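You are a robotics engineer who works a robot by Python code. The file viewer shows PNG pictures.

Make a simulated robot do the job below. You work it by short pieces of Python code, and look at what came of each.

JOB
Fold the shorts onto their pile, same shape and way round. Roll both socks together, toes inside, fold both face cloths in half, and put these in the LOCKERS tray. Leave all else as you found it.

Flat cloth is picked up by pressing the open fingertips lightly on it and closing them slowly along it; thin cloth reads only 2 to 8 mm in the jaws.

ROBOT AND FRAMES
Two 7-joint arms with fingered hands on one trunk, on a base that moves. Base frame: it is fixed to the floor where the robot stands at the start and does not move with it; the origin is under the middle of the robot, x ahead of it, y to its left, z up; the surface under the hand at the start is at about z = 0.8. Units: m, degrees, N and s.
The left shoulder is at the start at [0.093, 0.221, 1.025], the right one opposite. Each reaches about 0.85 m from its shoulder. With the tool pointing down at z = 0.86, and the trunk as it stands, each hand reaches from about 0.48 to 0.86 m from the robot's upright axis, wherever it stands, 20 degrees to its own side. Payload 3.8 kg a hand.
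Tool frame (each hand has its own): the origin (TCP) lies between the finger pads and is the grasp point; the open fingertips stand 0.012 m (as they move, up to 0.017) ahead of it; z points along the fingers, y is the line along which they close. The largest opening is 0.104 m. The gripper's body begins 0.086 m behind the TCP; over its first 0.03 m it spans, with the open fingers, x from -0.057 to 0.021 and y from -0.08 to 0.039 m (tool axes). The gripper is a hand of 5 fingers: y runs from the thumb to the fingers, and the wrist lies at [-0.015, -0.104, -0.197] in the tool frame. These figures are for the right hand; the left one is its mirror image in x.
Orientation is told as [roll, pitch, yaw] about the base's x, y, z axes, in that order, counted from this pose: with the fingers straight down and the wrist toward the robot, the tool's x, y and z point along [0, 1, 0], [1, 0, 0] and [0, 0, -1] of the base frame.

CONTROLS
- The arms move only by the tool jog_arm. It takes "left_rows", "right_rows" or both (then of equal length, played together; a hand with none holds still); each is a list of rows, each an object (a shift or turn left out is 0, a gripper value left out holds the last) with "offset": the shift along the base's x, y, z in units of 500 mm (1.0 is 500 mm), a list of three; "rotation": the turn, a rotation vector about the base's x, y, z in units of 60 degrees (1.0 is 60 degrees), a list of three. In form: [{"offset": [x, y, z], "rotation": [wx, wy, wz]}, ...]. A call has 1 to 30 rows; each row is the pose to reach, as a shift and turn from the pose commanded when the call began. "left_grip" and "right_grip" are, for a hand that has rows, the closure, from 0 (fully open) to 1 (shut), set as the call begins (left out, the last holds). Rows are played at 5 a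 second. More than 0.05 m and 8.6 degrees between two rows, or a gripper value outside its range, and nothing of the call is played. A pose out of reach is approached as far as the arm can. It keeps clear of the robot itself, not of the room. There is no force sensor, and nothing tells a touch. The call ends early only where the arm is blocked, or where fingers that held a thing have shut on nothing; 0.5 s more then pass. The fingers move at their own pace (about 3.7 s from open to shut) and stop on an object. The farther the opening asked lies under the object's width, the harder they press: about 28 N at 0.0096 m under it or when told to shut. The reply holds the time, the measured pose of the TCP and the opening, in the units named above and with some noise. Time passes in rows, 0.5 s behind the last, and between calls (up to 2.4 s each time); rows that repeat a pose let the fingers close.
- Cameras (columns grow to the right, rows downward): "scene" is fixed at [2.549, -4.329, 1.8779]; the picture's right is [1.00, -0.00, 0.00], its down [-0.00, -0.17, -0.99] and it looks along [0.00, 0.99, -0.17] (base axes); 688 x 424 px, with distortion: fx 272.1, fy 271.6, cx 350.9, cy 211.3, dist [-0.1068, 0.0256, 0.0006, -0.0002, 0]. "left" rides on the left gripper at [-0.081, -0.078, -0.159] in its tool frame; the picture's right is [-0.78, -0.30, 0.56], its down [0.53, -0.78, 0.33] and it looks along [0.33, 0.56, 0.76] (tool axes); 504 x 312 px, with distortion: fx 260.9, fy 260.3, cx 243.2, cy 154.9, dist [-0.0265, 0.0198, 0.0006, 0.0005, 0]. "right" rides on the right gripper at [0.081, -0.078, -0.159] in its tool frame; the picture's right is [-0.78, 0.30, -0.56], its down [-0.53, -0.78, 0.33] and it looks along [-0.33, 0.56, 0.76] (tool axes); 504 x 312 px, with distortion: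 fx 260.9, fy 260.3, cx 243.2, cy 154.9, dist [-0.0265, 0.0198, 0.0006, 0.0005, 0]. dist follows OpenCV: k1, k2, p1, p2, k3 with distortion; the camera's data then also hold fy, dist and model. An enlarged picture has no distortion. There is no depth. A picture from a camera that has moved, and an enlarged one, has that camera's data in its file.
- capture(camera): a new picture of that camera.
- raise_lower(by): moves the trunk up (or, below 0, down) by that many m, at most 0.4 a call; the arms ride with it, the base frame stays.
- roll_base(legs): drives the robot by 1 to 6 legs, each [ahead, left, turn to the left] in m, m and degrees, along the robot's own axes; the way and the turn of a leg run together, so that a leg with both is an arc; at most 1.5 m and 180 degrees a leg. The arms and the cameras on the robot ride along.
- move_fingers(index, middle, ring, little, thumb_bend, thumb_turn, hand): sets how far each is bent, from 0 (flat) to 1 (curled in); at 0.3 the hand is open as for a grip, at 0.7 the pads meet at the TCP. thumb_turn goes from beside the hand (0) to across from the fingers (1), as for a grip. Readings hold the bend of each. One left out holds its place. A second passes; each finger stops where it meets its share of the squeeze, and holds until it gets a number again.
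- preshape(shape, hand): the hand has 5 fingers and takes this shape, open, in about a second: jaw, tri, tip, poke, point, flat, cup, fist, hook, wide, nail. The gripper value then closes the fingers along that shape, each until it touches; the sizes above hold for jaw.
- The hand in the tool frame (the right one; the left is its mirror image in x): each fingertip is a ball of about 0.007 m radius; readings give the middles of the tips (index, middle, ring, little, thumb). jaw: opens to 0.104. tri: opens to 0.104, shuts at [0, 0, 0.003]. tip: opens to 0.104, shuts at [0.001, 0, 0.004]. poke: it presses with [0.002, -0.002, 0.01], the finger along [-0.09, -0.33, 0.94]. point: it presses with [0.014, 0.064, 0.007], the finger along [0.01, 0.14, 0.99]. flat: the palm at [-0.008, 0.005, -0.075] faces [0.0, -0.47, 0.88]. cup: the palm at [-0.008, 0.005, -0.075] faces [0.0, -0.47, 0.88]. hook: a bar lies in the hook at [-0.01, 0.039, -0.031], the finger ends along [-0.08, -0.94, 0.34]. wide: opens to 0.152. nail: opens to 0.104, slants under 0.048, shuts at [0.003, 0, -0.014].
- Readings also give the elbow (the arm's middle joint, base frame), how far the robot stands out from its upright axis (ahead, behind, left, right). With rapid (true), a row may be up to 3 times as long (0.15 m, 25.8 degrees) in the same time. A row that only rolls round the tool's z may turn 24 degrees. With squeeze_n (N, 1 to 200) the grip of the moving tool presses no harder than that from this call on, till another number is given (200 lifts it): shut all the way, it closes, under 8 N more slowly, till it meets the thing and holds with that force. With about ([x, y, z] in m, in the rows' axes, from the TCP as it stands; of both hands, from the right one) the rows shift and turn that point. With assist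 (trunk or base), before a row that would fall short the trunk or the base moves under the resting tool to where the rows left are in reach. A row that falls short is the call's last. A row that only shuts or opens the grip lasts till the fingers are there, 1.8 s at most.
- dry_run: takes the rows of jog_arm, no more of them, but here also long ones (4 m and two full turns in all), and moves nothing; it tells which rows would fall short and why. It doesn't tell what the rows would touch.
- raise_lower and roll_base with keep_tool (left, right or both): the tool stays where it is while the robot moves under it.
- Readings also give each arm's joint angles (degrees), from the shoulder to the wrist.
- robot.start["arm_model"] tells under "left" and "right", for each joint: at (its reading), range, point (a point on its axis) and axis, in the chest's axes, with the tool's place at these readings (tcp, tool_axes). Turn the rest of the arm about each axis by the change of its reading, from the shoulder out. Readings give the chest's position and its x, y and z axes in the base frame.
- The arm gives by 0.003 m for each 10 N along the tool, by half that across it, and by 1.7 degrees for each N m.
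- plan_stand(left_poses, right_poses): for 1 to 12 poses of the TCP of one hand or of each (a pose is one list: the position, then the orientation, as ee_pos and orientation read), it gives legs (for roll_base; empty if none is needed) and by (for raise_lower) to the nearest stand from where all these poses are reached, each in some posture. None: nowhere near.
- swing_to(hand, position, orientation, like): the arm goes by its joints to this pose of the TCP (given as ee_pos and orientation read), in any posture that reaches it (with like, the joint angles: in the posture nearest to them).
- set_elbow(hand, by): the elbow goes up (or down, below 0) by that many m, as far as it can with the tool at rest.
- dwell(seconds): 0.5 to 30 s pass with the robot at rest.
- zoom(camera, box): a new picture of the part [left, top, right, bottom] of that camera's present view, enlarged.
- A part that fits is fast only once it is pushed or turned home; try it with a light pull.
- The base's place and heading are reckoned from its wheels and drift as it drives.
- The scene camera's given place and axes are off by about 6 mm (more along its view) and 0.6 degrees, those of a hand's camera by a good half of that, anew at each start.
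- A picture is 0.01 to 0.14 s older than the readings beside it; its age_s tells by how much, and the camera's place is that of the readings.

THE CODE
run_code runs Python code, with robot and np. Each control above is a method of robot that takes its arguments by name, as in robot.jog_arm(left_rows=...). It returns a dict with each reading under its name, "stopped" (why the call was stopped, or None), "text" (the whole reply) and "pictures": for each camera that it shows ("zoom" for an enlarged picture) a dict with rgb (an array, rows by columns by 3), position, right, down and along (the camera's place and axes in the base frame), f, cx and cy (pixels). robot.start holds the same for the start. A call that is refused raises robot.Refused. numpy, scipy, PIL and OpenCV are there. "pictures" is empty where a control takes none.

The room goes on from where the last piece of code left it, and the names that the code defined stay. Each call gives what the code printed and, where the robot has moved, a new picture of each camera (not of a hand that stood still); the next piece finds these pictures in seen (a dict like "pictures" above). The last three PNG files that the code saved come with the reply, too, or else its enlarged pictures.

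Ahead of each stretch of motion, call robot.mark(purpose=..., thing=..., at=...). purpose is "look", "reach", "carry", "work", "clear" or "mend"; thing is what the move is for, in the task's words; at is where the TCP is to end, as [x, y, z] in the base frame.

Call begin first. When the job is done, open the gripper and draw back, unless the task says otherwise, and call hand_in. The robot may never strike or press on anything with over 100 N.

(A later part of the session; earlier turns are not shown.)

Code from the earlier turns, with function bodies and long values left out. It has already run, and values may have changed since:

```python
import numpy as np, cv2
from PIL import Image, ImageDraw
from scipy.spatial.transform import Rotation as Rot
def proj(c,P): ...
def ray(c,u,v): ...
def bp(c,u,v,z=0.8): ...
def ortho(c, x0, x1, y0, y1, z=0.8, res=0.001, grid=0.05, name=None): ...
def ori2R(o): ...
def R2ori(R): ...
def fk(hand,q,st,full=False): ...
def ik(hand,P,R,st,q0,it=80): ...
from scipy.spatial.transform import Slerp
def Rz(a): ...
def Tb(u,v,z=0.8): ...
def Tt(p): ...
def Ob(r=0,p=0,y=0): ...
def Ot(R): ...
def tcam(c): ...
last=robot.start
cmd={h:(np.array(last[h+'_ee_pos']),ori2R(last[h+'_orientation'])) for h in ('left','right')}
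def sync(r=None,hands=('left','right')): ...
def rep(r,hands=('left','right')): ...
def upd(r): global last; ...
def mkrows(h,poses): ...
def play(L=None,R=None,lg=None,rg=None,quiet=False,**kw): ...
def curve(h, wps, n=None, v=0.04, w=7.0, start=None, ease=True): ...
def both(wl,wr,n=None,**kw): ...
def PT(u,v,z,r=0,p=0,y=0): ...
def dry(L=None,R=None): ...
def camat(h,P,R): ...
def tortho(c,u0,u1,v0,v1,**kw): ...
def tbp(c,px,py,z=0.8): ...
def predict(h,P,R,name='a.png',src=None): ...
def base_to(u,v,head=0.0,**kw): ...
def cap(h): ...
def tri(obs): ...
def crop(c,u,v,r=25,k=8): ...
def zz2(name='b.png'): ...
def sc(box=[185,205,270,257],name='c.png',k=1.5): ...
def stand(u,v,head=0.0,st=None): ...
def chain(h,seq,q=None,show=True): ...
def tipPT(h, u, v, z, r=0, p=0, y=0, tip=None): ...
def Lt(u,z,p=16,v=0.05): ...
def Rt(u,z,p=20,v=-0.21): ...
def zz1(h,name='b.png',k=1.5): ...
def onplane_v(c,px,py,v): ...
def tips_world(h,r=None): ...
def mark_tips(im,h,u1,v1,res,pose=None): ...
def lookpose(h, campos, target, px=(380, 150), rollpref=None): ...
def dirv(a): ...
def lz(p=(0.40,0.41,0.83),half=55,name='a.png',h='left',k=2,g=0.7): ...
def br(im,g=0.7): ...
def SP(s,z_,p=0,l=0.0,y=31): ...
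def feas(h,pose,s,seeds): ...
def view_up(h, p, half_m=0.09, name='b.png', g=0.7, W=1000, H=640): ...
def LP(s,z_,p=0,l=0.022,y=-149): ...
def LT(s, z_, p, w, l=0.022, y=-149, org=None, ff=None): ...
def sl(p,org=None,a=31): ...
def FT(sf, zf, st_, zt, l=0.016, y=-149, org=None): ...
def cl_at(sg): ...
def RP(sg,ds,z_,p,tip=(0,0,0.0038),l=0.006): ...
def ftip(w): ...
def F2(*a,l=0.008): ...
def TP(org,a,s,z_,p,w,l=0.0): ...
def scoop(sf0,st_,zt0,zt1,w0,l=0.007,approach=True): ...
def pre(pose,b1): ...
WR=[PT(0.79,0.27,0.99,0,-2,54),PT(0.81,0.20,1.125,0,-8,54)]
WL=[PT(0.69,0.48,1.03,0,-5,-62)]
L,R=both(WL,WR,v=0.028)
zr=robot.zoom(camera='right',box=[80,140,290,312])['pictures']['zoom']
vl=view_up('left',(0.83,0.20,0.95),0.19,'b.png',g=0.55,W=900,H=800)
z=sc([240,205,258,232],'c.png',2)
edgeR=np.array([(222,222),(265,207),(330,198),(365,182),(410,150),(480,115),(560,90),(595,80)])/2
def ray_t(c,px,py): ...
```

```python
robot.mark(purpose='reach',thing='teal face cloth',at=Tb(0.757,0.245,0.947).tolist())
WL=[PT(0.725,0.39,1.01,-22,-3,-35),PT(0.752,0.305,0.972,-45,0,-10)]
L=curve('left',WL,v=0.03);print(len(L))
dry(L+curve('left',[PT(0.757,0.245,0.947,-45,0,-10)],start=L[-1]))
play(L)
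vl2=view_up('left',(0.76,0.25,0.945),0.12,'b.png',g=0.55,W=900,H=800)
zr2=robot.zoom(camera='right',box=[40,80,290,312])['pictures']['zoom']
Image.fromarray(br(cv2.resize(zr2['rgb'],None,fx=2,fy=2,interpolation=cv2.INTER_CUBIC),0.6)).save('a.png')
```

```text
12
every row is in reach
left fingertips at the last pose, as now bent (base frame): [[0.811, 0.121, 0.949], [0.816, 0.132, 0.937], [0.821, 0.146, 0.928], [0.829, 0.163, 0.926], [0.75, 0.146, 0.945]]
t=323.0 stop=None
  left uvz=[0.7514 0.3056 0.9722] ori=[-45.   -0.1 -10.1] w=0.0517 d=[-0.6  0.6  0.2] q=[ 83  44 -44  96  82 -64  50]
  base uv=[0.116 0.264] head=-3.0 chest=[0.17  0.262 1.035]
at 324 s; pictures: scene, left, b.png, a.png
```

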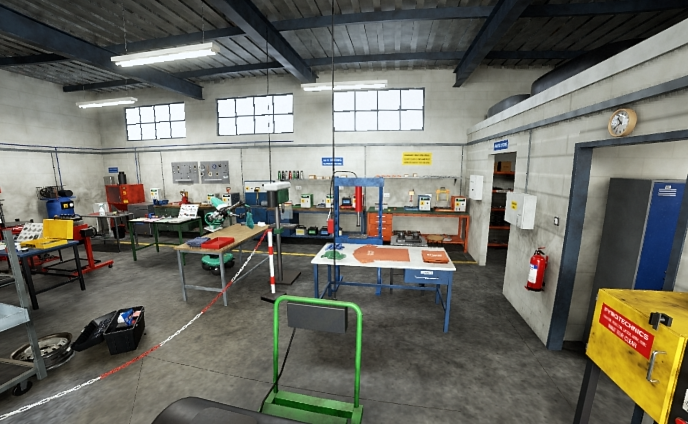

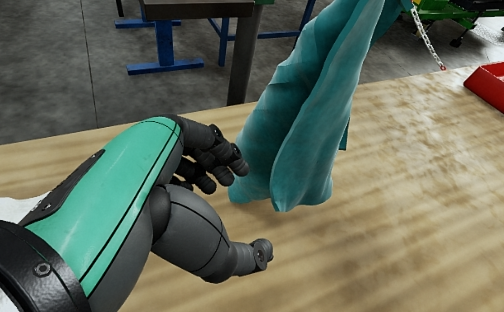

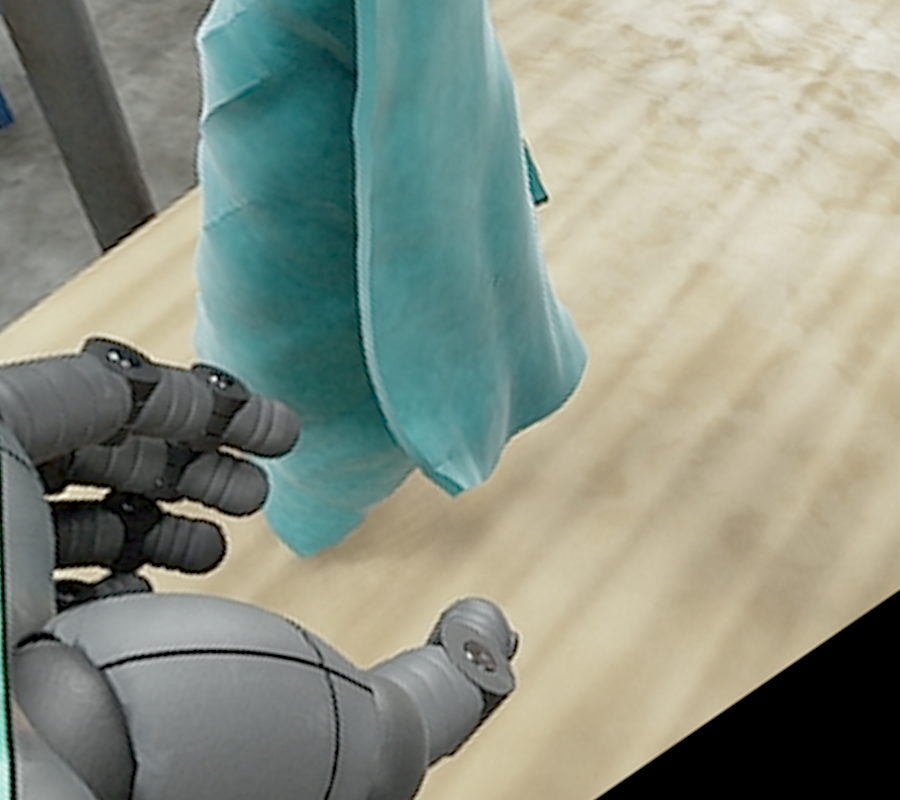

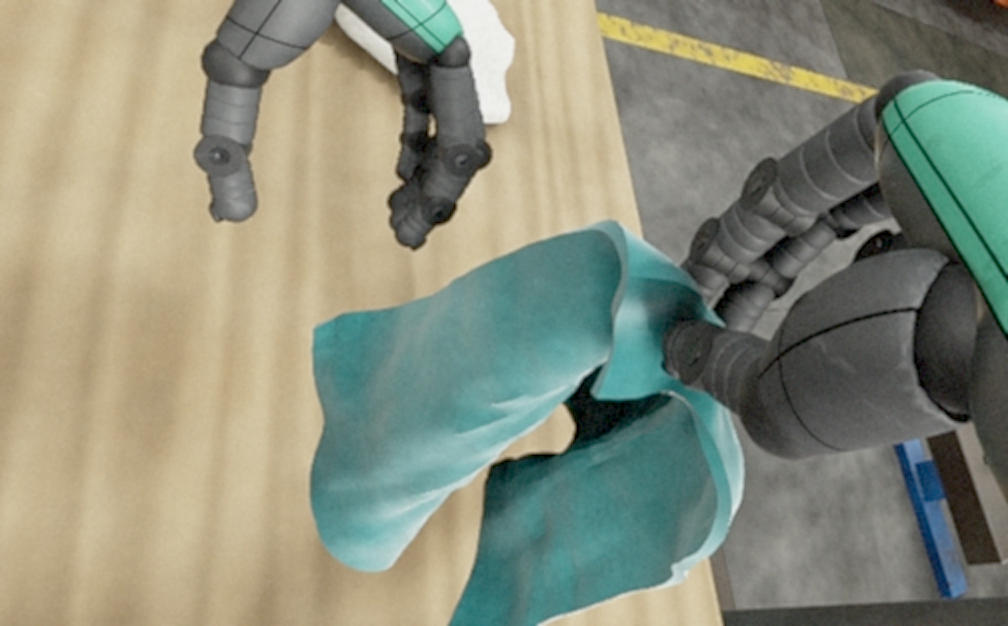

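```python
tw=tips_world('left')
for i in (0,4): print(i,np.round(Tt(tw[i]),3),np.round(proj(zr2,tw[i])*2,0),np.round(proj(vl2,tw[i]),0))
off=((proj(zr2,tw[0])-np.array([412,230])/2)+(proj(zr2,tw[4])-np.array([236,203])/2))/2;print(off)
print(tri([(zr2,315/2+off[0],328/2+off[1]),(vl2,457,492)]))
print(tri([(vl,535,590),(vl2,457,492)]),tri([(vl,552,598),(vl2,457,492)]))
print(tri([(zr2,312/2+off[0],490/2+off[1]),(vl2,585,365)]))
```

```text
0 [0.782 0.293 0.974] [387. 242.] [267. 413.]
4 [0.717 0.309 0.97 ] [207. 213.] [474. 621.]
[-13.60845424   5.49975559]
(array([0.7482, 0.266 , 0.9309]), [array([-0.5,  0.2]), array([-1.3, -0.6])])
(array([0.7449, 0.2647, 0.932 ]), [array([-9. , -0.2]), array([11.8, -0.6])]) (array([0.7439, 0.2605, 0.9266]), [array([-17.4,  -1.1]), array([22.6, -0.2])])
(array([0.7433, 0.2001, 0.9194]), [array([-2. ,  0.7]), array([-4.2, -2.1])])
at 324 s; pictures: none, as the robot has not moved
```

```python
L=curve('left',[PT(0.754,0.278,0.957,-45,0,-8),PT(0.755,0.249,0.946,-45,0,-6)],n=4)
play(L,quiet=True)
play([L[-1]],lg=1.0)
print(last['left_fingertips'])
vl3=view_up('left',(0.76,0.25,0.945),0.10,'b.png',g=0.55,W=900,H=700)
zr2=robot.zoom(camera='right',box=[40,80,290,312])['pictures']['zoom']
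Image.fromarray(br(cv2.resize(zr2['rgb'],None,fx=2,fy=2,interpolation=cv2.INTER_CUBIC),0.6)).save('a.png')
```

```text
t=328.1 stop=None
  left uvz=[0.7547 0.2495 0.946 ] ori=[-45.    0.2  -6. ] w=0.0000 d=[-0.3  0.5  0. ] q=[ 83  37 -49  97  70 -61  62]
  base uv=[0.116 0.264] head=-3.0 chest=[0.17  0.262 1.035]
[[-0.0065, 0.0029, 0.0042], [0.0124, 0.0056, 0.007], [0.0286, -0.0007, 0.0001], [0.0425, 0.0017, -0.0132], [0.0011, -0.0107, 0.0037]]
at 329 s; pictures: scene, left, b.png, a.png
```

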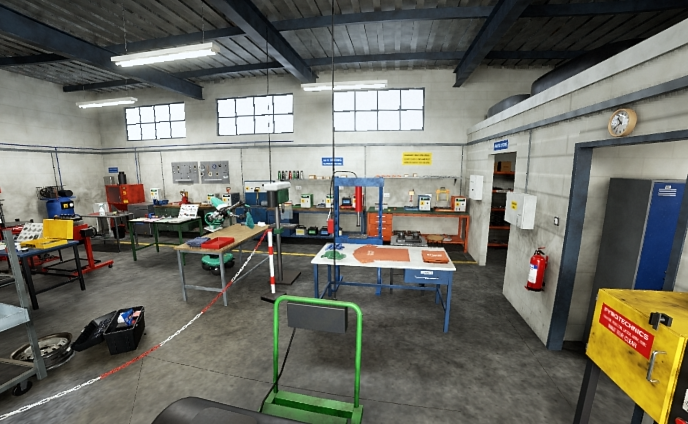

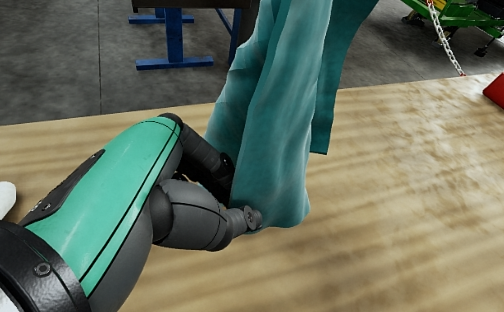

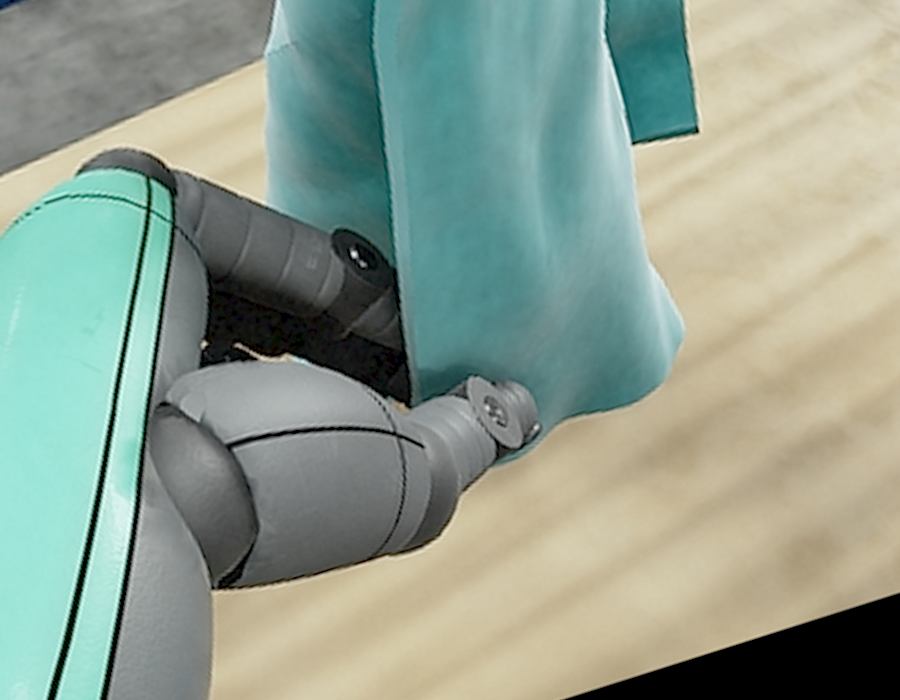

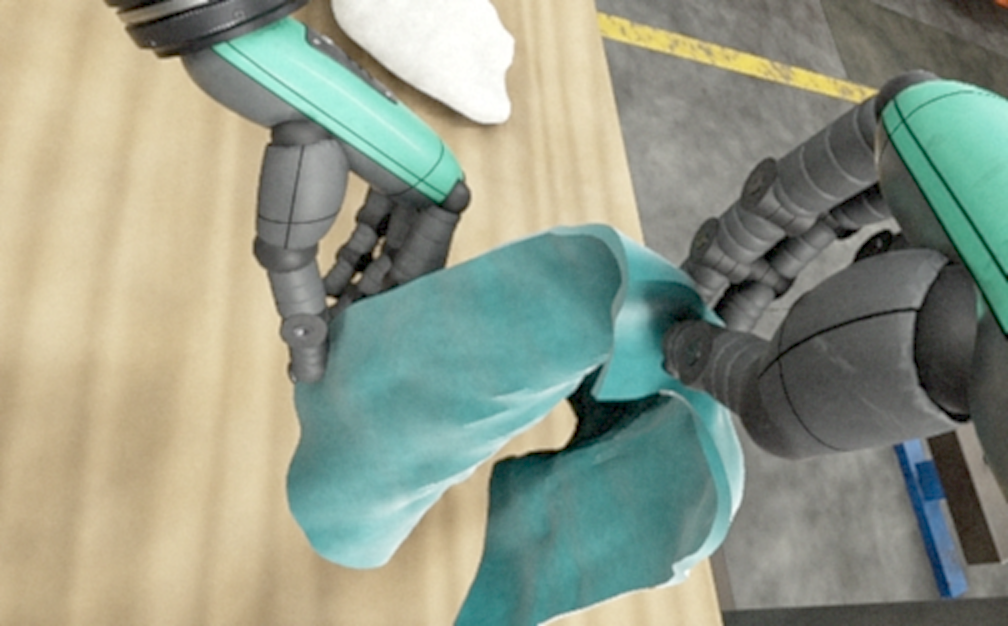

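```python
A0=-14.0;B0=np.array([0.116,0.264])
def SL(s,l,z,r=0,p=0,y=0):
    q=B0+s*dirv(A0)[:2]+l*dirv(A0+90)[:2];return PT(q[0],q[1],z,r,p,y+A0)
pl0=Tt(cmd['left'][0]);pr0=Tt(cmd['right'][0])
Lh=SL(0.70,0.10,1.06,0,-14,-12);Rh=SL(0.705,-0.077,1.065,0,-6,62)
def pairpath(Lh,Rh,n):
    (Pl,Rl),(Pr,Rr)=cmd['left'],cmd['right']
    m0=(Pl+Pr)/2;m1=(Lh[0]+Rh[0])/2;d0=Pl-Pr;d1=Lh[0]-Rh[0]
    sl=Slerp([0,1],Rot.from_matrix([Rl,Lh[1]]));sr=Slerp([0,1],Rot.from_matrix([Rr,Rh[1]]))
    L=[];R=[]
    for t in np.arange(1,n+1)/n:
        t=t-0.3*np.sin(2*np.pi*t)/(2*np.pi)
        d=d0*(1-t)+d1*t;d=d/np.linalg.norm(d)*(np.linalg.norm(d1)+(np.linalg.norm(d0)-np.linalg.norm(d1))*(1-t)**3-0.012*np.sin(np.pi*t))
        m=m0*(1-t)+m1*t+np.array([0,0,0.02])*np.sin(np.pi*t)
        L.append((m+d/2,sl(t).as_matrix()));R.append((m-d/2,sr(t).as_matrix()))
    return L,R
L,R=pairpath(Lh,Rh,12)
WL2=[SL(0.66,0.10,1.02,0,-14,-12),SL(0.56,0.10,0.915,0,-14,-14),SL(0.475,0.10,0.825,0,-12,-16)]
WR2=[SL(0.665,-0.077,1.025,0,-4,66),SL(0.565,-0.077,0.92,0,-2,70),SL(0.483,-0.077,0.825,0,0,72)]
L2=curve('left',WL2,n=12,start=L[-1]);R2=curve('right',WR2,n=12,start=R[-1])
dry(L+L2,R+R2)
for a,b in list(zip(L+L2,R+R2))[::3]:
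    ca=a[0]+a[1]@np.array([-0.081,-0.078,-0.159]);cb=b[0]+b[1]@np.array([0.081,-0.078,-0.159])
    print(np.round(Tt(a[0]),3),np.round(Tt(b[0]),3),round(np.linalg.norm(a[0]-b[0]),3),round(np.linalg.norm(ca-cb),3),round(np.linalg.norm(ca-b[0]),3))
```

```text
every row is in reach
left fingertips at the last pose, as now bent (base frame): [[0.628, 0.153, 0.822], [0.641, 0.165, 0.82], [0.646, 0.183, 0.825], [0.654, 0.194, 0.839], [0.622, 0.166, 0.819]]
right fingertips at the last pose, as now bent (base frame): [[0.571, 0.005, 0.82], [0.584, -0.005, 0.821], [0.592, -0.022, 0.825], [0.605, -0.031, 0.837], [0.564, -0.011, 0.823]]
[0.758 0.246 0.955] [0.809 0.189 1.127] 0.189 0.209 0.17
[0.772 0.237 0.988] [0.803 0.142 1.13 ] 0.173 0.198 0.179
[0.794 0.224 1.028] [0.793 0.08  1.113] 0.167 0.188 0.2
[0.812 0.204 1.052] [0.784 0.036 1.081] 0.173 0.176 0.217
[0.806 0.195 1.046] [0.768 0.022 1.051] 0.177 0.17 0.223
[0.755 0.208 0.992] [0.716 0.035 0.997] 0.177 0.175 0.224
[0.686 0.225 0.918] [0.648 0.052 0.922] 0.177 0.181 0.226
[0.628 0.239 0.855] [0.592 0.066 0.856] 0.177 0.182 0.231
at 331 s; pictures: scene
```

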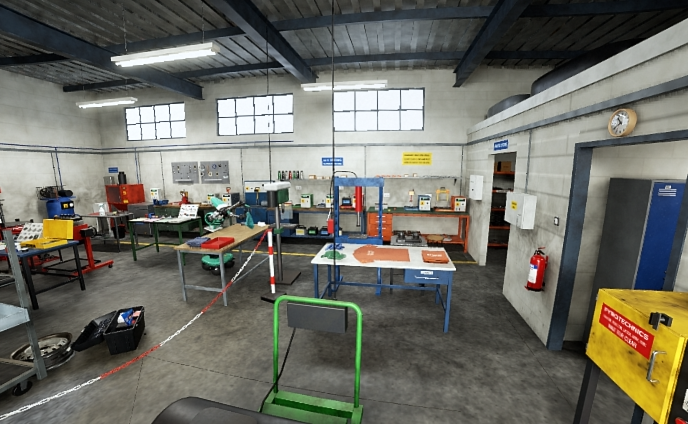

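```python
robot.mark(purpose='work',thing='teal face cloth',at=Lh[0].tolist())
play(L,R)
print(last['left_fingertips'][4],last['right_fingertips'][4])
z=sc([230,203,262,235],'c.png',1.3)
```

```text
t=333.5 stop=None
  left uvz=[0.8192 0.1927 1.0606] ori=[  0.2 -14.3 -25.9] w=0.0000 d=[-0.2  1.   0.6] q=[114  12 -63  66  59 -74  28]
  right uvz=[0.7806 0.0197 1.0653] ori=[ 0.  -5.9 48.3] w=0.0011 d=[-0.9  1.   0.3] q=[120  38 -68  56 103 -83 -28]
  base uv=[0.116 0.264] head=-3.0 chest=[0.17  0.262 1.034]
[-0.0003, -0.0098, 0.0036] [0.0012, -0.0069, 0.0021]
at 334 s; pictures: scene, right, left, c.png
```

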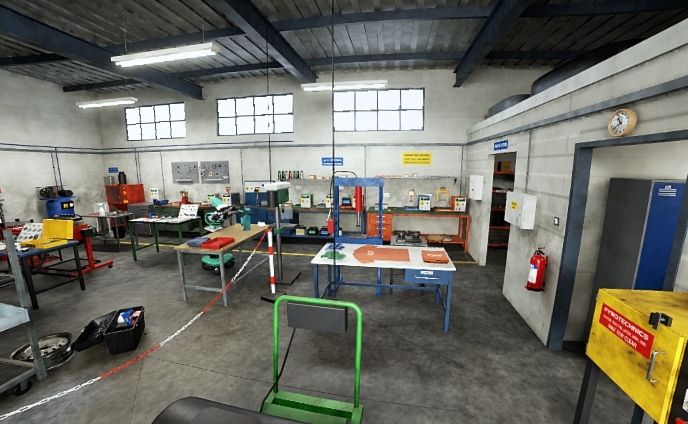

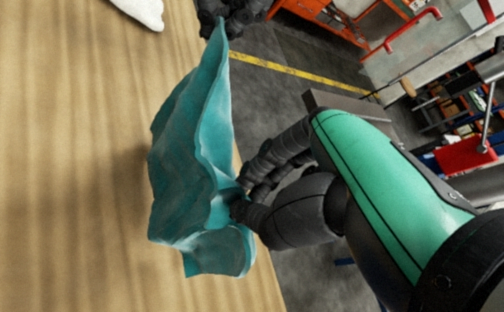

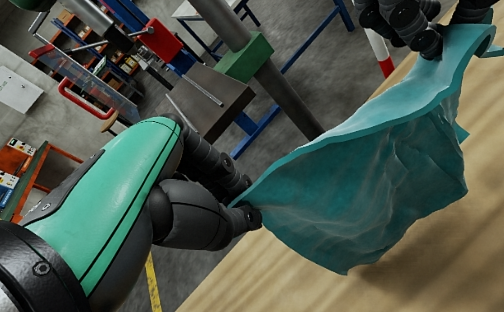

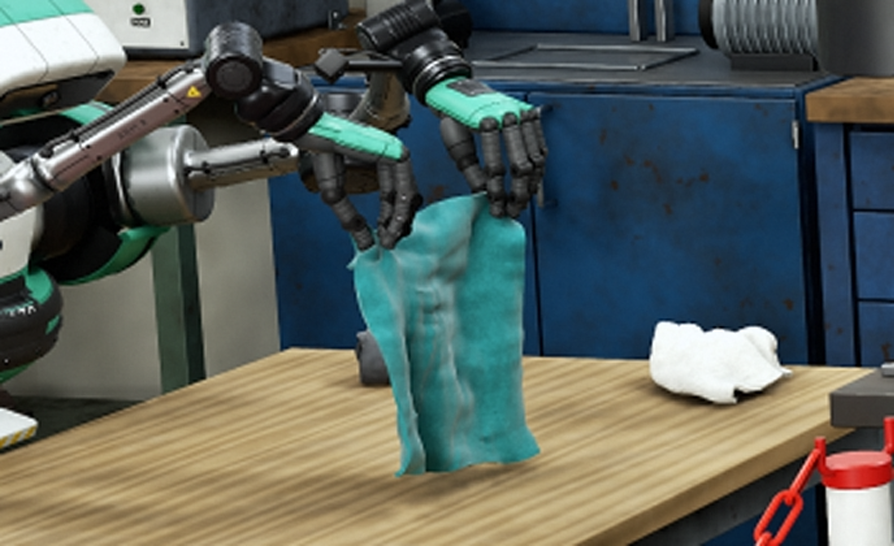

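```python
robot.mark(purpose='work',thing='teal face cloth',at=WL2[-1][0].tolist())
L2=curve('left',WL2,n=16);R2=curve('right',WR2,n=16)
play(L2,R2)
print(last['left_fingertips'][4],last['right_fingertips'][4])
z=sc([222,213,257,240],'c.png',1.3)
cl=cap('left');cr=cap('right')
a=np.array(tortho(cl,0.50,0.90,-0.10,0.35,z=0.806,res=0.0008,name=None));b=np.array(tortho(cr,0.50,0.90,-0.10,0.35,z=0.806,res=0.0008,name=None))
Image.fromarray(br(np.hstack([a,b]),0.7)).save('a.png')
```

```text
t=337.3 stop=None
  left uvz=[0.5999 0.2462 0.825 ] ori=[ -0.2 -11.9 -30.2] w=0.0000 d=[-1.2  0.1  0. ] q=[ 86  45 -75 133  37 -73  61]
  right uvz=[0.5651 0.0729 0.8256] ori=[-0.  -0.2 57.8] w=0.0011 d=[-1.   0.4  0.6] q=[ 94  76 -76 127  96 -56 -13]
  base uv=[0.116 0.264] head=-3.0 chest=[0.17  0.262 1.035]
[-0.0003, -0.0098, 0.0036] [0.0019, -0.0085, 0.0031]
at 337 s; pictures: scene, right, left, c.png, a.png
```

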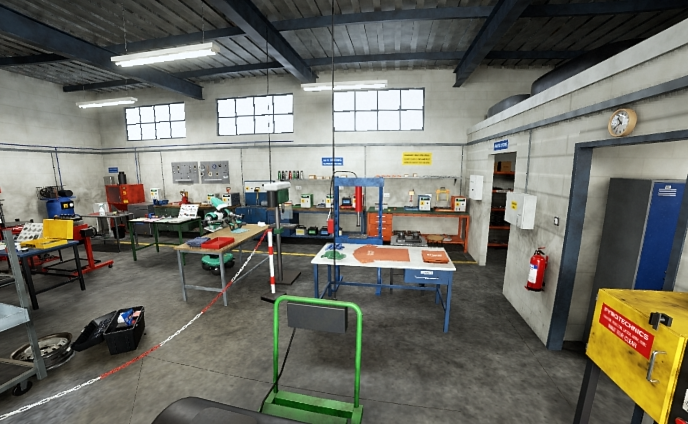

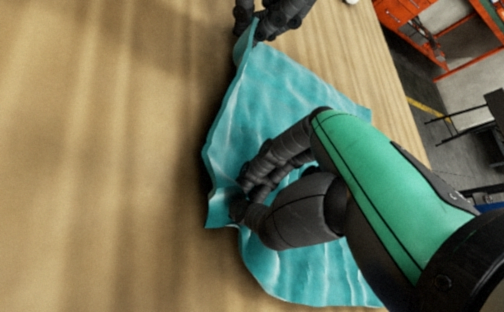

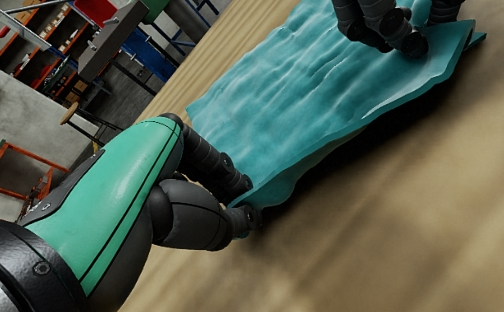

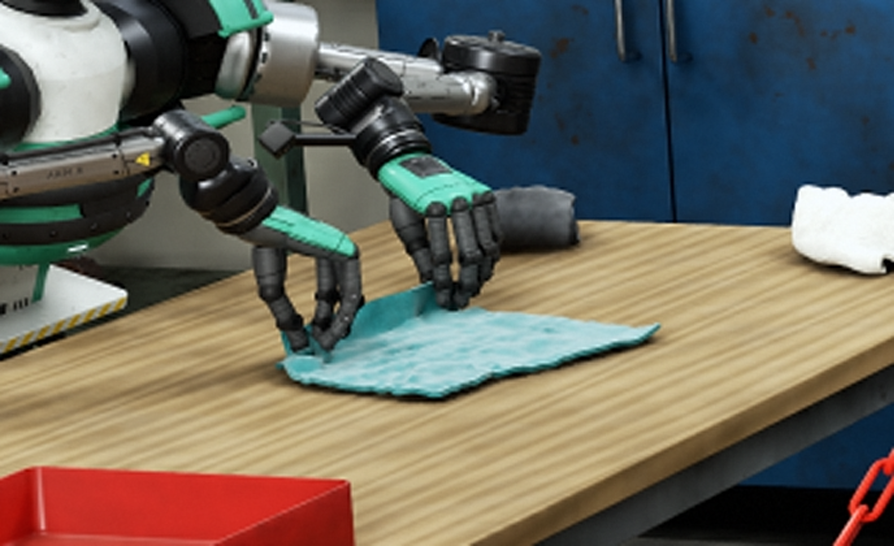

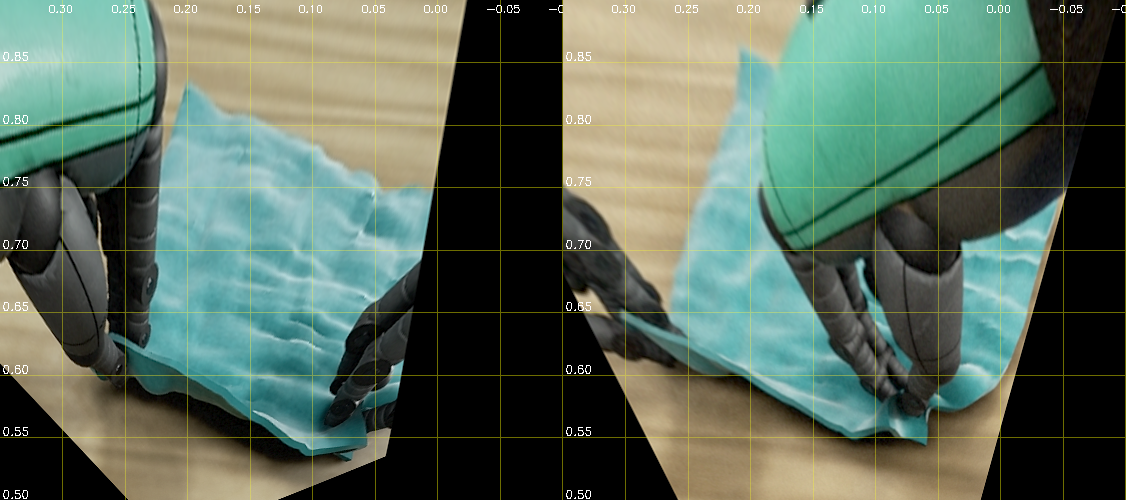

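```python
robot.mark(purpose='clear',thing='teal face cloth',at=SL(0.56,0.125,0.93)[0].tolist())
WL=[SL(0.468,0.102,0.826,0,-12,-16),SL(0.462,0.105,0.83,0,-12,-16)]
WR=[SL(0.481,-0.084,0.826,0,0,72),SL(0.478,-0.094,0.832,0,0,72)]
L,R=both(WL,WR,n=5)
g=1-0.045/0.104
L+=curve('left',[SL(0.47,0.11,0.87,0,-10,-16),SL(0.56,0.125,0.94,0,-2,-20)],n=9,start=L[-1])
R+=curve('right',[SL(0.48,-0.10,0.872,0,0,62),SL(0.56,-0.125,0.94,0,-2,20)],n=9,start=R[-1])
print(len(L),len(R));dry(L,R)
play(L,R,lg=g,rg=g)
cl=cap('left');cr=cap('right')
a=np.array(tortho(cl,0.48,0.90,-0.10,0.35,z=0.806,res=0.0007,name=None));b=np.array(tortho(cr,0.48,0.90,-0.10,0.35,z=0.806,res=0.0007,name=None))
Image.fromarray(br(np.hstack([a,b]),0.7)).save('a.png')
z=sc([222,213,257,240],'c.png',1.3)
```

```text
14 14
every row is in reach
left fingertips at the last pose, as now bent (base frame): [[0.716, 0.145, 0.937], [0.728, 0.156, 0.934], [0.736, 0.173, 0.94], [0.746, 0.182, 0.953], [0.71, 0.158, 0.936]]
right fingertips at the last pose, as now bent (base frame): [[0.633, -0.074, 0.936], [0.632, -0.09, 0.937], [0.624, -0.107, 0.94], [0.625, -0.123, 0.952], [0.615, -0.078, 0.938]]
t=340.6 stop=None
  left uvz=[0.6891 0.2502 0.9408] ori=[  0.   -2.2 -34.2] w=0.0445 d=[-0.5  0.4  0.8] q=[101  34 -65 104  67 -80  36]
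  right uvz=[0.6283 0.0075 0.9409] ori=[-0.1 -2.   6.1] w=0.0452 d=[-0.9  0.3  0.9] q=[108  73 -71 124  76 -78  42]
  base uv=[0.116 0.264] head=-3.0 chest=[0.169 0.262 1.035]
at 341 s; pictures: scene, right, left, a.png, c.png
```

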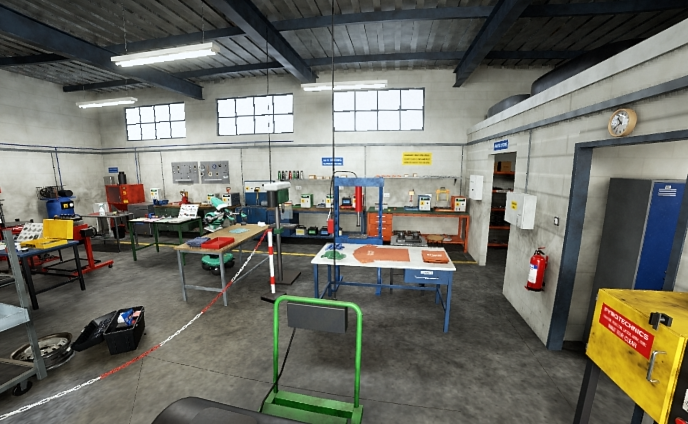

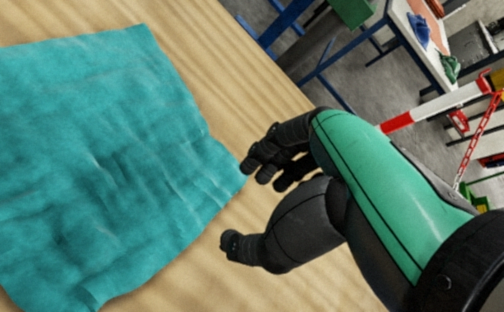

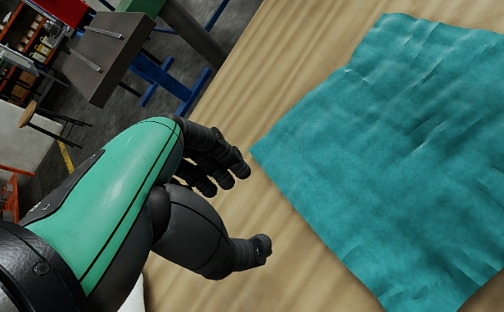

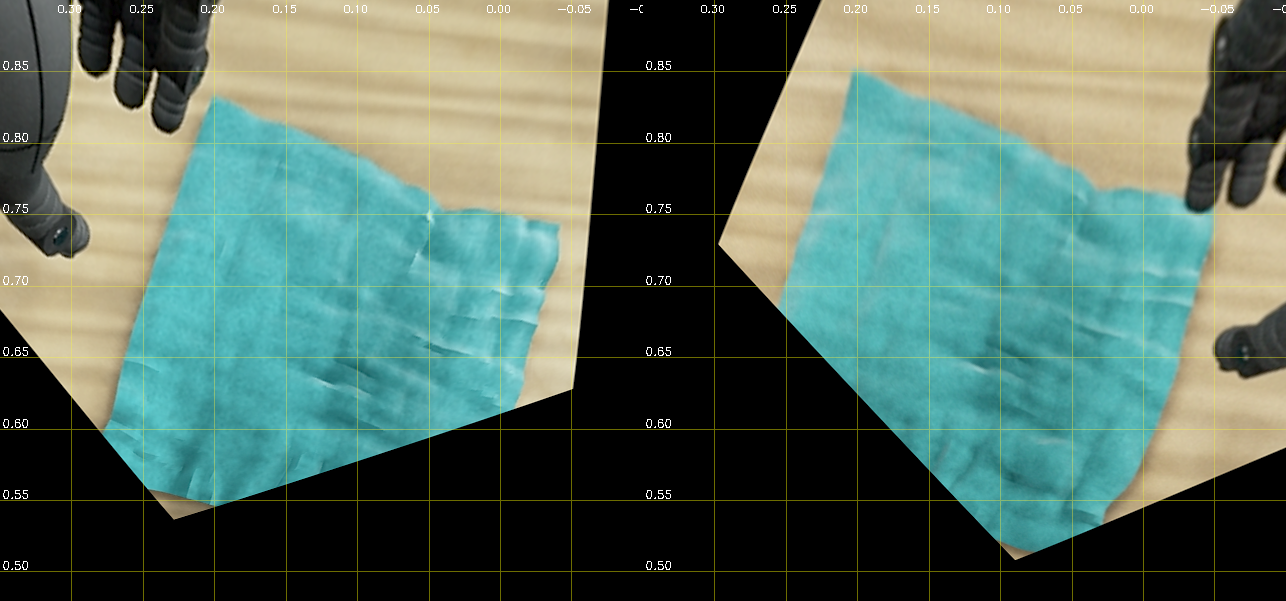

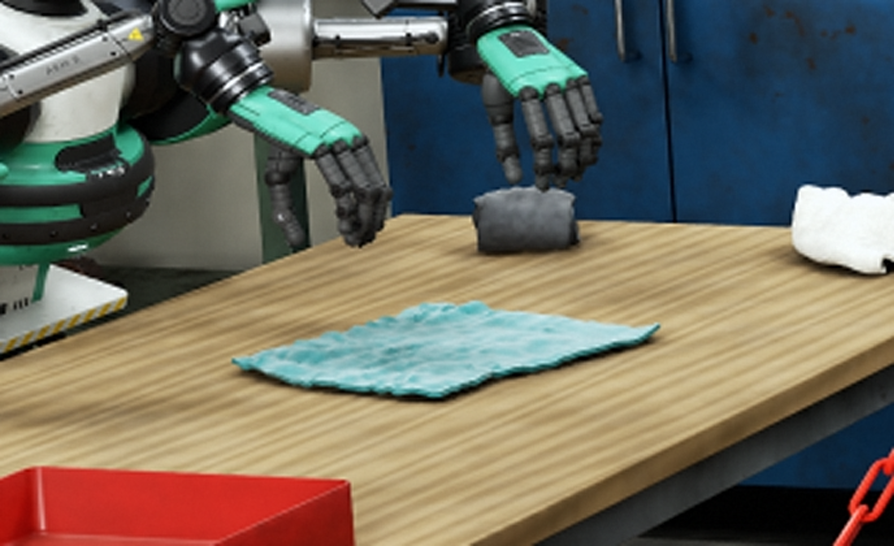

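```python
def TH2(q,zt,zf,w,yaw,roll=0):
    # pose with thumb tip centre at (q,zt) and finger tips at height zf, opening w
    p=np.degrees(np.arcsin(np.clip((zt-zf-0.0013)/(w+0.0146),-0.6,0.6)))
    return tipPT('x',q[0],q[1],zt,roll,p,yaw,tip=(0,-0.0076-w/2,0.003))
d2=lambda a:np.array([np.cos(np.radians(a)),np.sin(np.radians(a))])
A0=-18.5
FLc=np.array([0.834,0.198]);FRc=np.array([0.755,-0.046])
qL=FLc-0.028*d2(A0)-0.022*d2(A0+90);qR=FRc-0.028*d2(A0)+0.022*d2(A0+90)
yL,yR=A0-10,A0+10
pL=TH2(qL,0.84,0.836,0.034,yL);pR=TH2(qR,0.84,0.836,0.034,yR)
print(np.round(Tt(pL[0]),3),np.round(Tt(pR[0]),3))
up=lambda p,dz:(p[0]+[0,0,dz],p[1])
mid=lambda h,p,dz:((cmd[h][0]*0.3+p[0]*0.7)+[0,0,dz],p[1])
L,R=both([mid('left',pL,0.012),pL],[mid('right',pR,0.012),pR],v=0.025)
dry(L+[TH2(qL,0.812,0.808,0.034,yL),TH2(qL,0.812,0.808,0.005,yL)],R+[TH2(qR,0.812,0.808,0.034,yR),TH2(qR,0.812,0.808,0.005,yR)])
ca=pL[0]+pL[1]@np.array([-0.081,-0.078,-0.159]);cb=pR[0]+pR[1]@np.array([0.081,-0.078,-0.159]);print(np.linalg.norm(ca-cb))
```

```text
[0.822 0.174 0.842] [ 0.76  -0.02   0.842]
every row is in reach
left fingertips at the last pose, as now bent (base frame): [[0.846, 0.045, 0.806], [0.856, 0.059, 0.806], [0.867, 0.072, 0.81], [0.878, 0.081, 0.822], [0.801, 0.086, 0.815]]
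right fingertips at the last pose, as now bent (base frame): [[0.765, -0.123, 0.806], [0.76, -0.14, 0.806], [0.756, -0.155, 0.809], [0.755, -0.171, 0.821], [0.705, -0.112, 0.815]]
0.06835640621588177
at 341 s; pictures: scene
```

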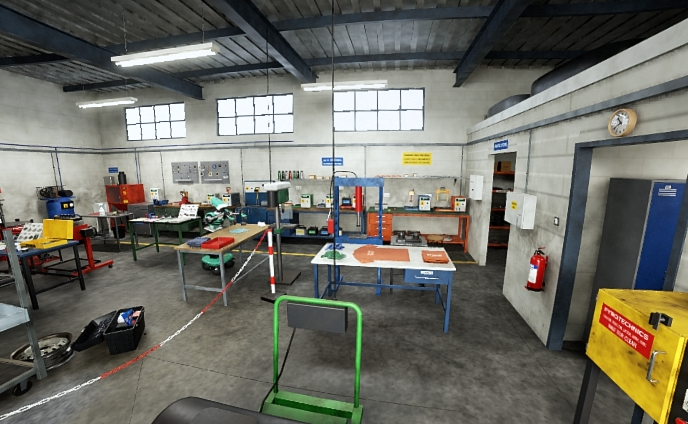

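```python
yL,yR=A0-14,A0+14
pL=TH2(qL,0.836,0.832,0.034,yL);pR=TH2(qR,0.836,0.832,0.034,yR)
L,R=both([mid('left',pL,0.012),pL],[mid('right',pR,0.012),pR],v=0.025)
robot.mark(purpose='reach',thing='teal face cloth',at=TH2(qL,0.812,0.808,0.034,yL)[0].tolist())
g=1-0.034/0.104
play(L,R,lg=g,rg=g)
def corner_views(cL_,cR_,half=0.06,res=0.0002,name='a.png',z=0.806,g=0.7):
    ims=[]
    for h,c0 in (('left',cL_),('right',cR_)):
        if c0 is None: continue
        v=view_up(h,(c0[0],c0[1],z),half*1.7,None,g=1.0,W=1000,H=900)
        u1,v1=round(c0[0]+half,2),round(c0[1]+half,2)
        im=np.array(tortho(v,u1-2*half,u1,v1-2*half,v1,z=z,res=res,name=None))
        mark_tips(im,h,u1,v1,res,pose=(np.array(last[h+'_ee_pos']),ori2R(last[h+'_orientation'])));ims.append(im)
    Image.fromarray(br(np.hstack(ims),g)).save(name)
corner_views(FLc-[0.01,0.01],FRc+[-0.01,0.01])
```

```text
t=342.9 stop=None
  left uvz=[0.8208 0.1734 0.838 ] ori=[ -0.1   3.1 -32.5] w=0.0338 d=[-0.6  0.7  0.4] q=[100   4 -72  52  64 -66  17]
  right uvz=[ 0.7595 -0.0174  0.8382] ori=[-0.3  3.1 -4.3] w=0.0338 d=[-0.6  0.8  0.6] q=[101  53 -79  92  64 -70  42]
  base uv=[0.116 0.264] head=-3.0 chest=[0.17  0.262 1.035]
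at 343 s; pictures: scene, right, left, a.png
```

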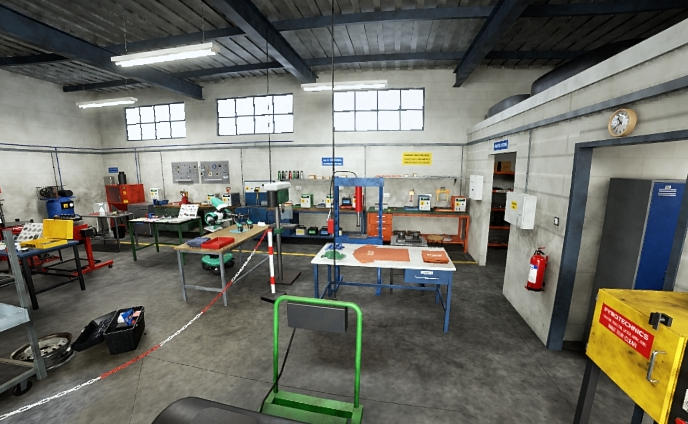

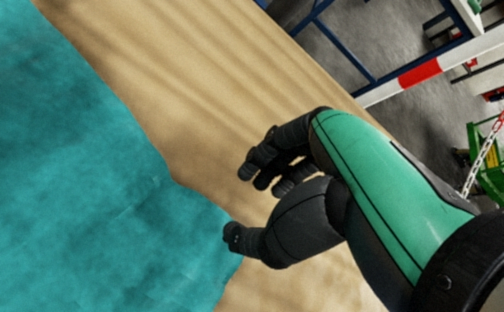

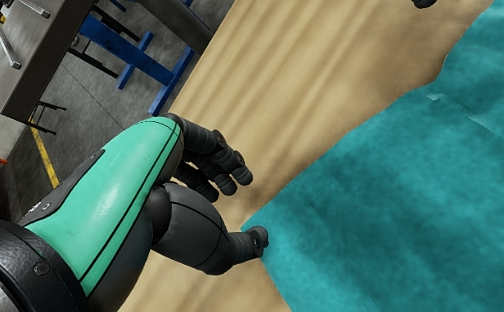

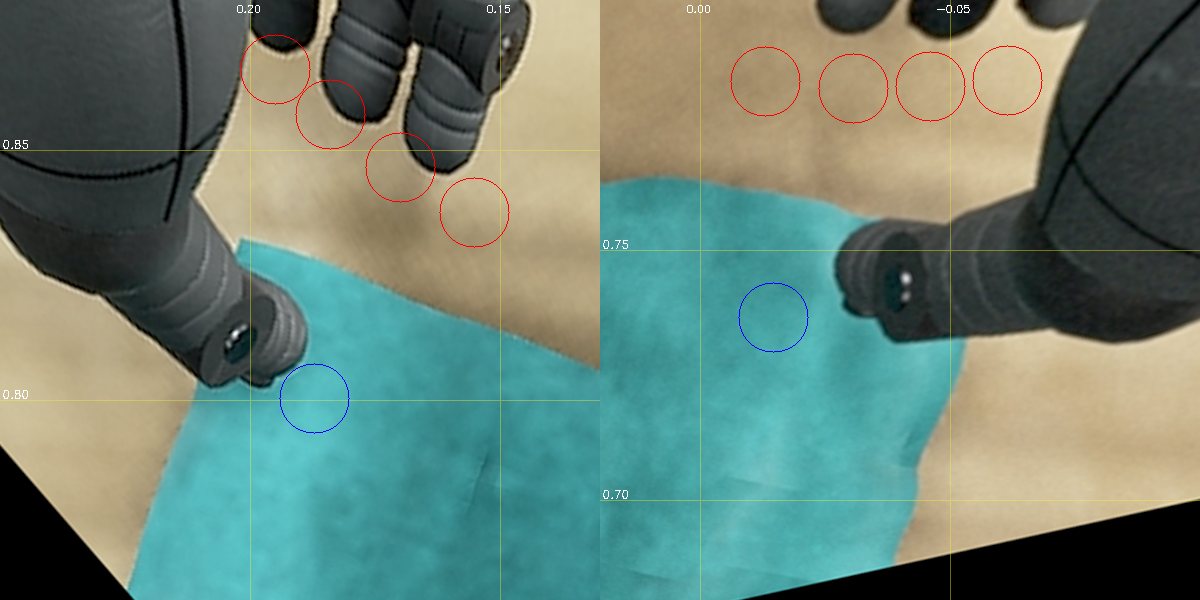

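```python
qL=np.array([0.8005,0.188]);qR=np.array([0.7335,-0.0275])
L,R=both([TH2(qL,0.818,0.814,0.034,yL),TH2(qL,0.8105,0.8068,0.034,yL)],[TH2(qR,0.818,0.814,0.034,yR),TH2(qR,0.8115,0.8075,0.034,yR)],n=5)
f0={h:np.array(last[h+'_fingertips']) for h in ('left','right')}
play(L,R)
def tipinfo(hs=('left','right')):
    for h in hs:
        print(h,'z',np.round([p[2] for p in tips_world(h)],4),'moved mm',np.round(1000*np.linalg.norm(np.array(last[h+'_fingertips'])-f0[h],axis=1),1))
tipinfo()
zz2('b.png')
```

```text
t=344.4 stop=None
  left uvz=[0.8209 0.1755 0.8121] ori=[ -0.    3.1 -32.4] w=0.0338 d=[-0.5  0.7 -0.2] q=[ 98   5 -73  52  63 -64  17]
  right uvz=[ 0.7571 -0.0288  0.814 ] ori=[-0.3  3.1 -4.4] w=0.0338 d=[-1.1  0.6  0.9] q=[ 98  55 -79  92  63 -67  42]
  base uv=[0.116 0.264] head=-3.0 chest=[0.17  0.262 1.035]
left z [0.8059 0.8069 0.8111 0.8224 0.8105] moved mm [0. 0. 0. 0. 0.]
right z [0.8085 0.8076 0.8134 0.825  0.8126] moved mm [0. 0. 0. 0. 0.]
at 344 s; pictures: scene, right, left, b.png
```

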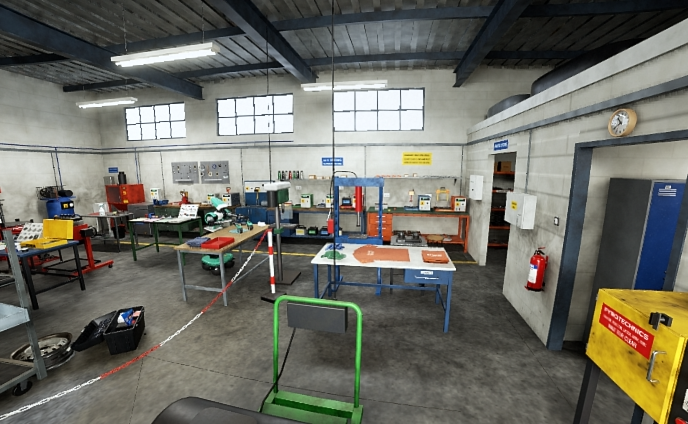

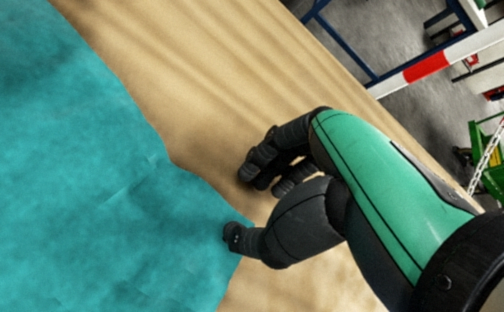

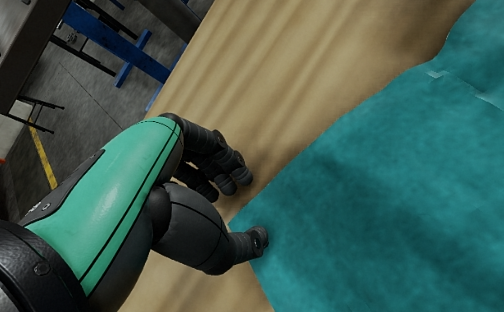

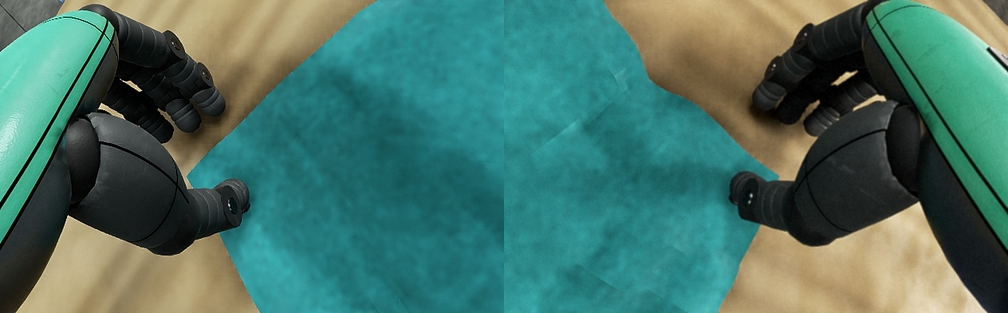

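```python
L=[TH2(qL,0.8075,0.8038,0.034,yL)]*2;R=[TH2(qR,0.8097,0.8057,0.034,yR)]*2
play(L,R);tipinfo()
```

```text
t=345.3 stop=None
  left uvz=[0.8208 0.1753 0.8107] ori=[ -0.    3.1 -32.4] w=0.0346 d=[-0.6  0.6  1.4] q=[ 98   5 -73  52  63 -64  17]
  right uvz=[ 0.7573 -0.0291  0.8135] ori=[-0.3  2.9 -4.4] w=0.0350 d=[-0.8  0.4  2.2] q=[ 98  55 -79  92  63 -67  42]
  base uv=[0.116 0.264] head=-3.0 chest=[0.169 0.262 1.035]
left z [0.8045 0.8055 0.8097 0.821  0.8091] moved mm [0.  0.  0.  0.  0.8]
right z [0.8081 0.8071 0.813  0.8246 0.812 ] moved mm [0.  0.  0.  0.  2.5]
at 345 s; pictures: scene
```

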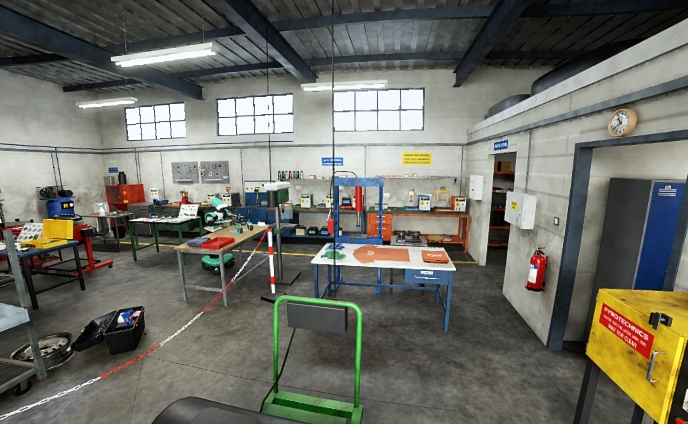

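```python
ws=[0.031,0.0255,0.020,0.0145,0.009,0.005,0.004,0.004]
L=[TH2(qL,0.8078,0.8028+0.0012*(w<0.012),w,yL) for w in ws];R=[TH2(qR,0.8102,0.8050+0.0012*(w<0.012),w,yR) for w in ws]
play(L,R,lg=1.0,rg=1.0);tipinfo()
print(last['left_fingertips'],last['right_fingertips'])
view_up('left',(qL[0]+0.005,qL[1],0.815),0.07,'a.png',g=0.6);view_up('right',(qR[0]+0.005,qR[1],0.815),0.07,'b.png',g=0.6);
```

```text
t=347.4 stop=None
  left uvz=[0.8075 0.1825 0.8122] ori=[  0.    7.7 -32.4] w=0.0000 d=[-1.4 -0.2  2.7] q=[ 98   4 -72  51  64 -69  16]
  right uvz=[ 0.742  -0.0276  0.8141] ori=[-0.3  8.3 -4.7] w=0.0000 d=[-1.4  0.7  2.3] q=[ 99  54 -79  91  67 -72  40]
  base uv=[0.116 0.264] head=-3.0 chest=[0.169 0.262 1.035]
left z [0.8067 0.808  0.811  0.8241 0.8097] moved mm [20.  24.8 25.1 25.3 23. ]
right z [0.8097 0.8118 0.8143 0.8259 0.8111] moved mm [22.2 25.3 24.8 25.2 17.5]
[[-0.0058, 0.0042, 0.005], [0.0103, -0.001, 0.0044], [0.0281, 0.0001, 0.0012], [0.0424, 0.0009, -0.0121], [0.0015, -0.0015, 0.0027]] [[0.0053, 0.0019, 0.0041], [-0.0115, -0.0011, 0.0025], [-0.0282, 0.0004, -0.0001], [-0.0422, 0.0018, -0.012], [-0.0002, -0.0056, 0.0039]]
at 348 s; pictures: scene, right, left, a.png, b.png
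```

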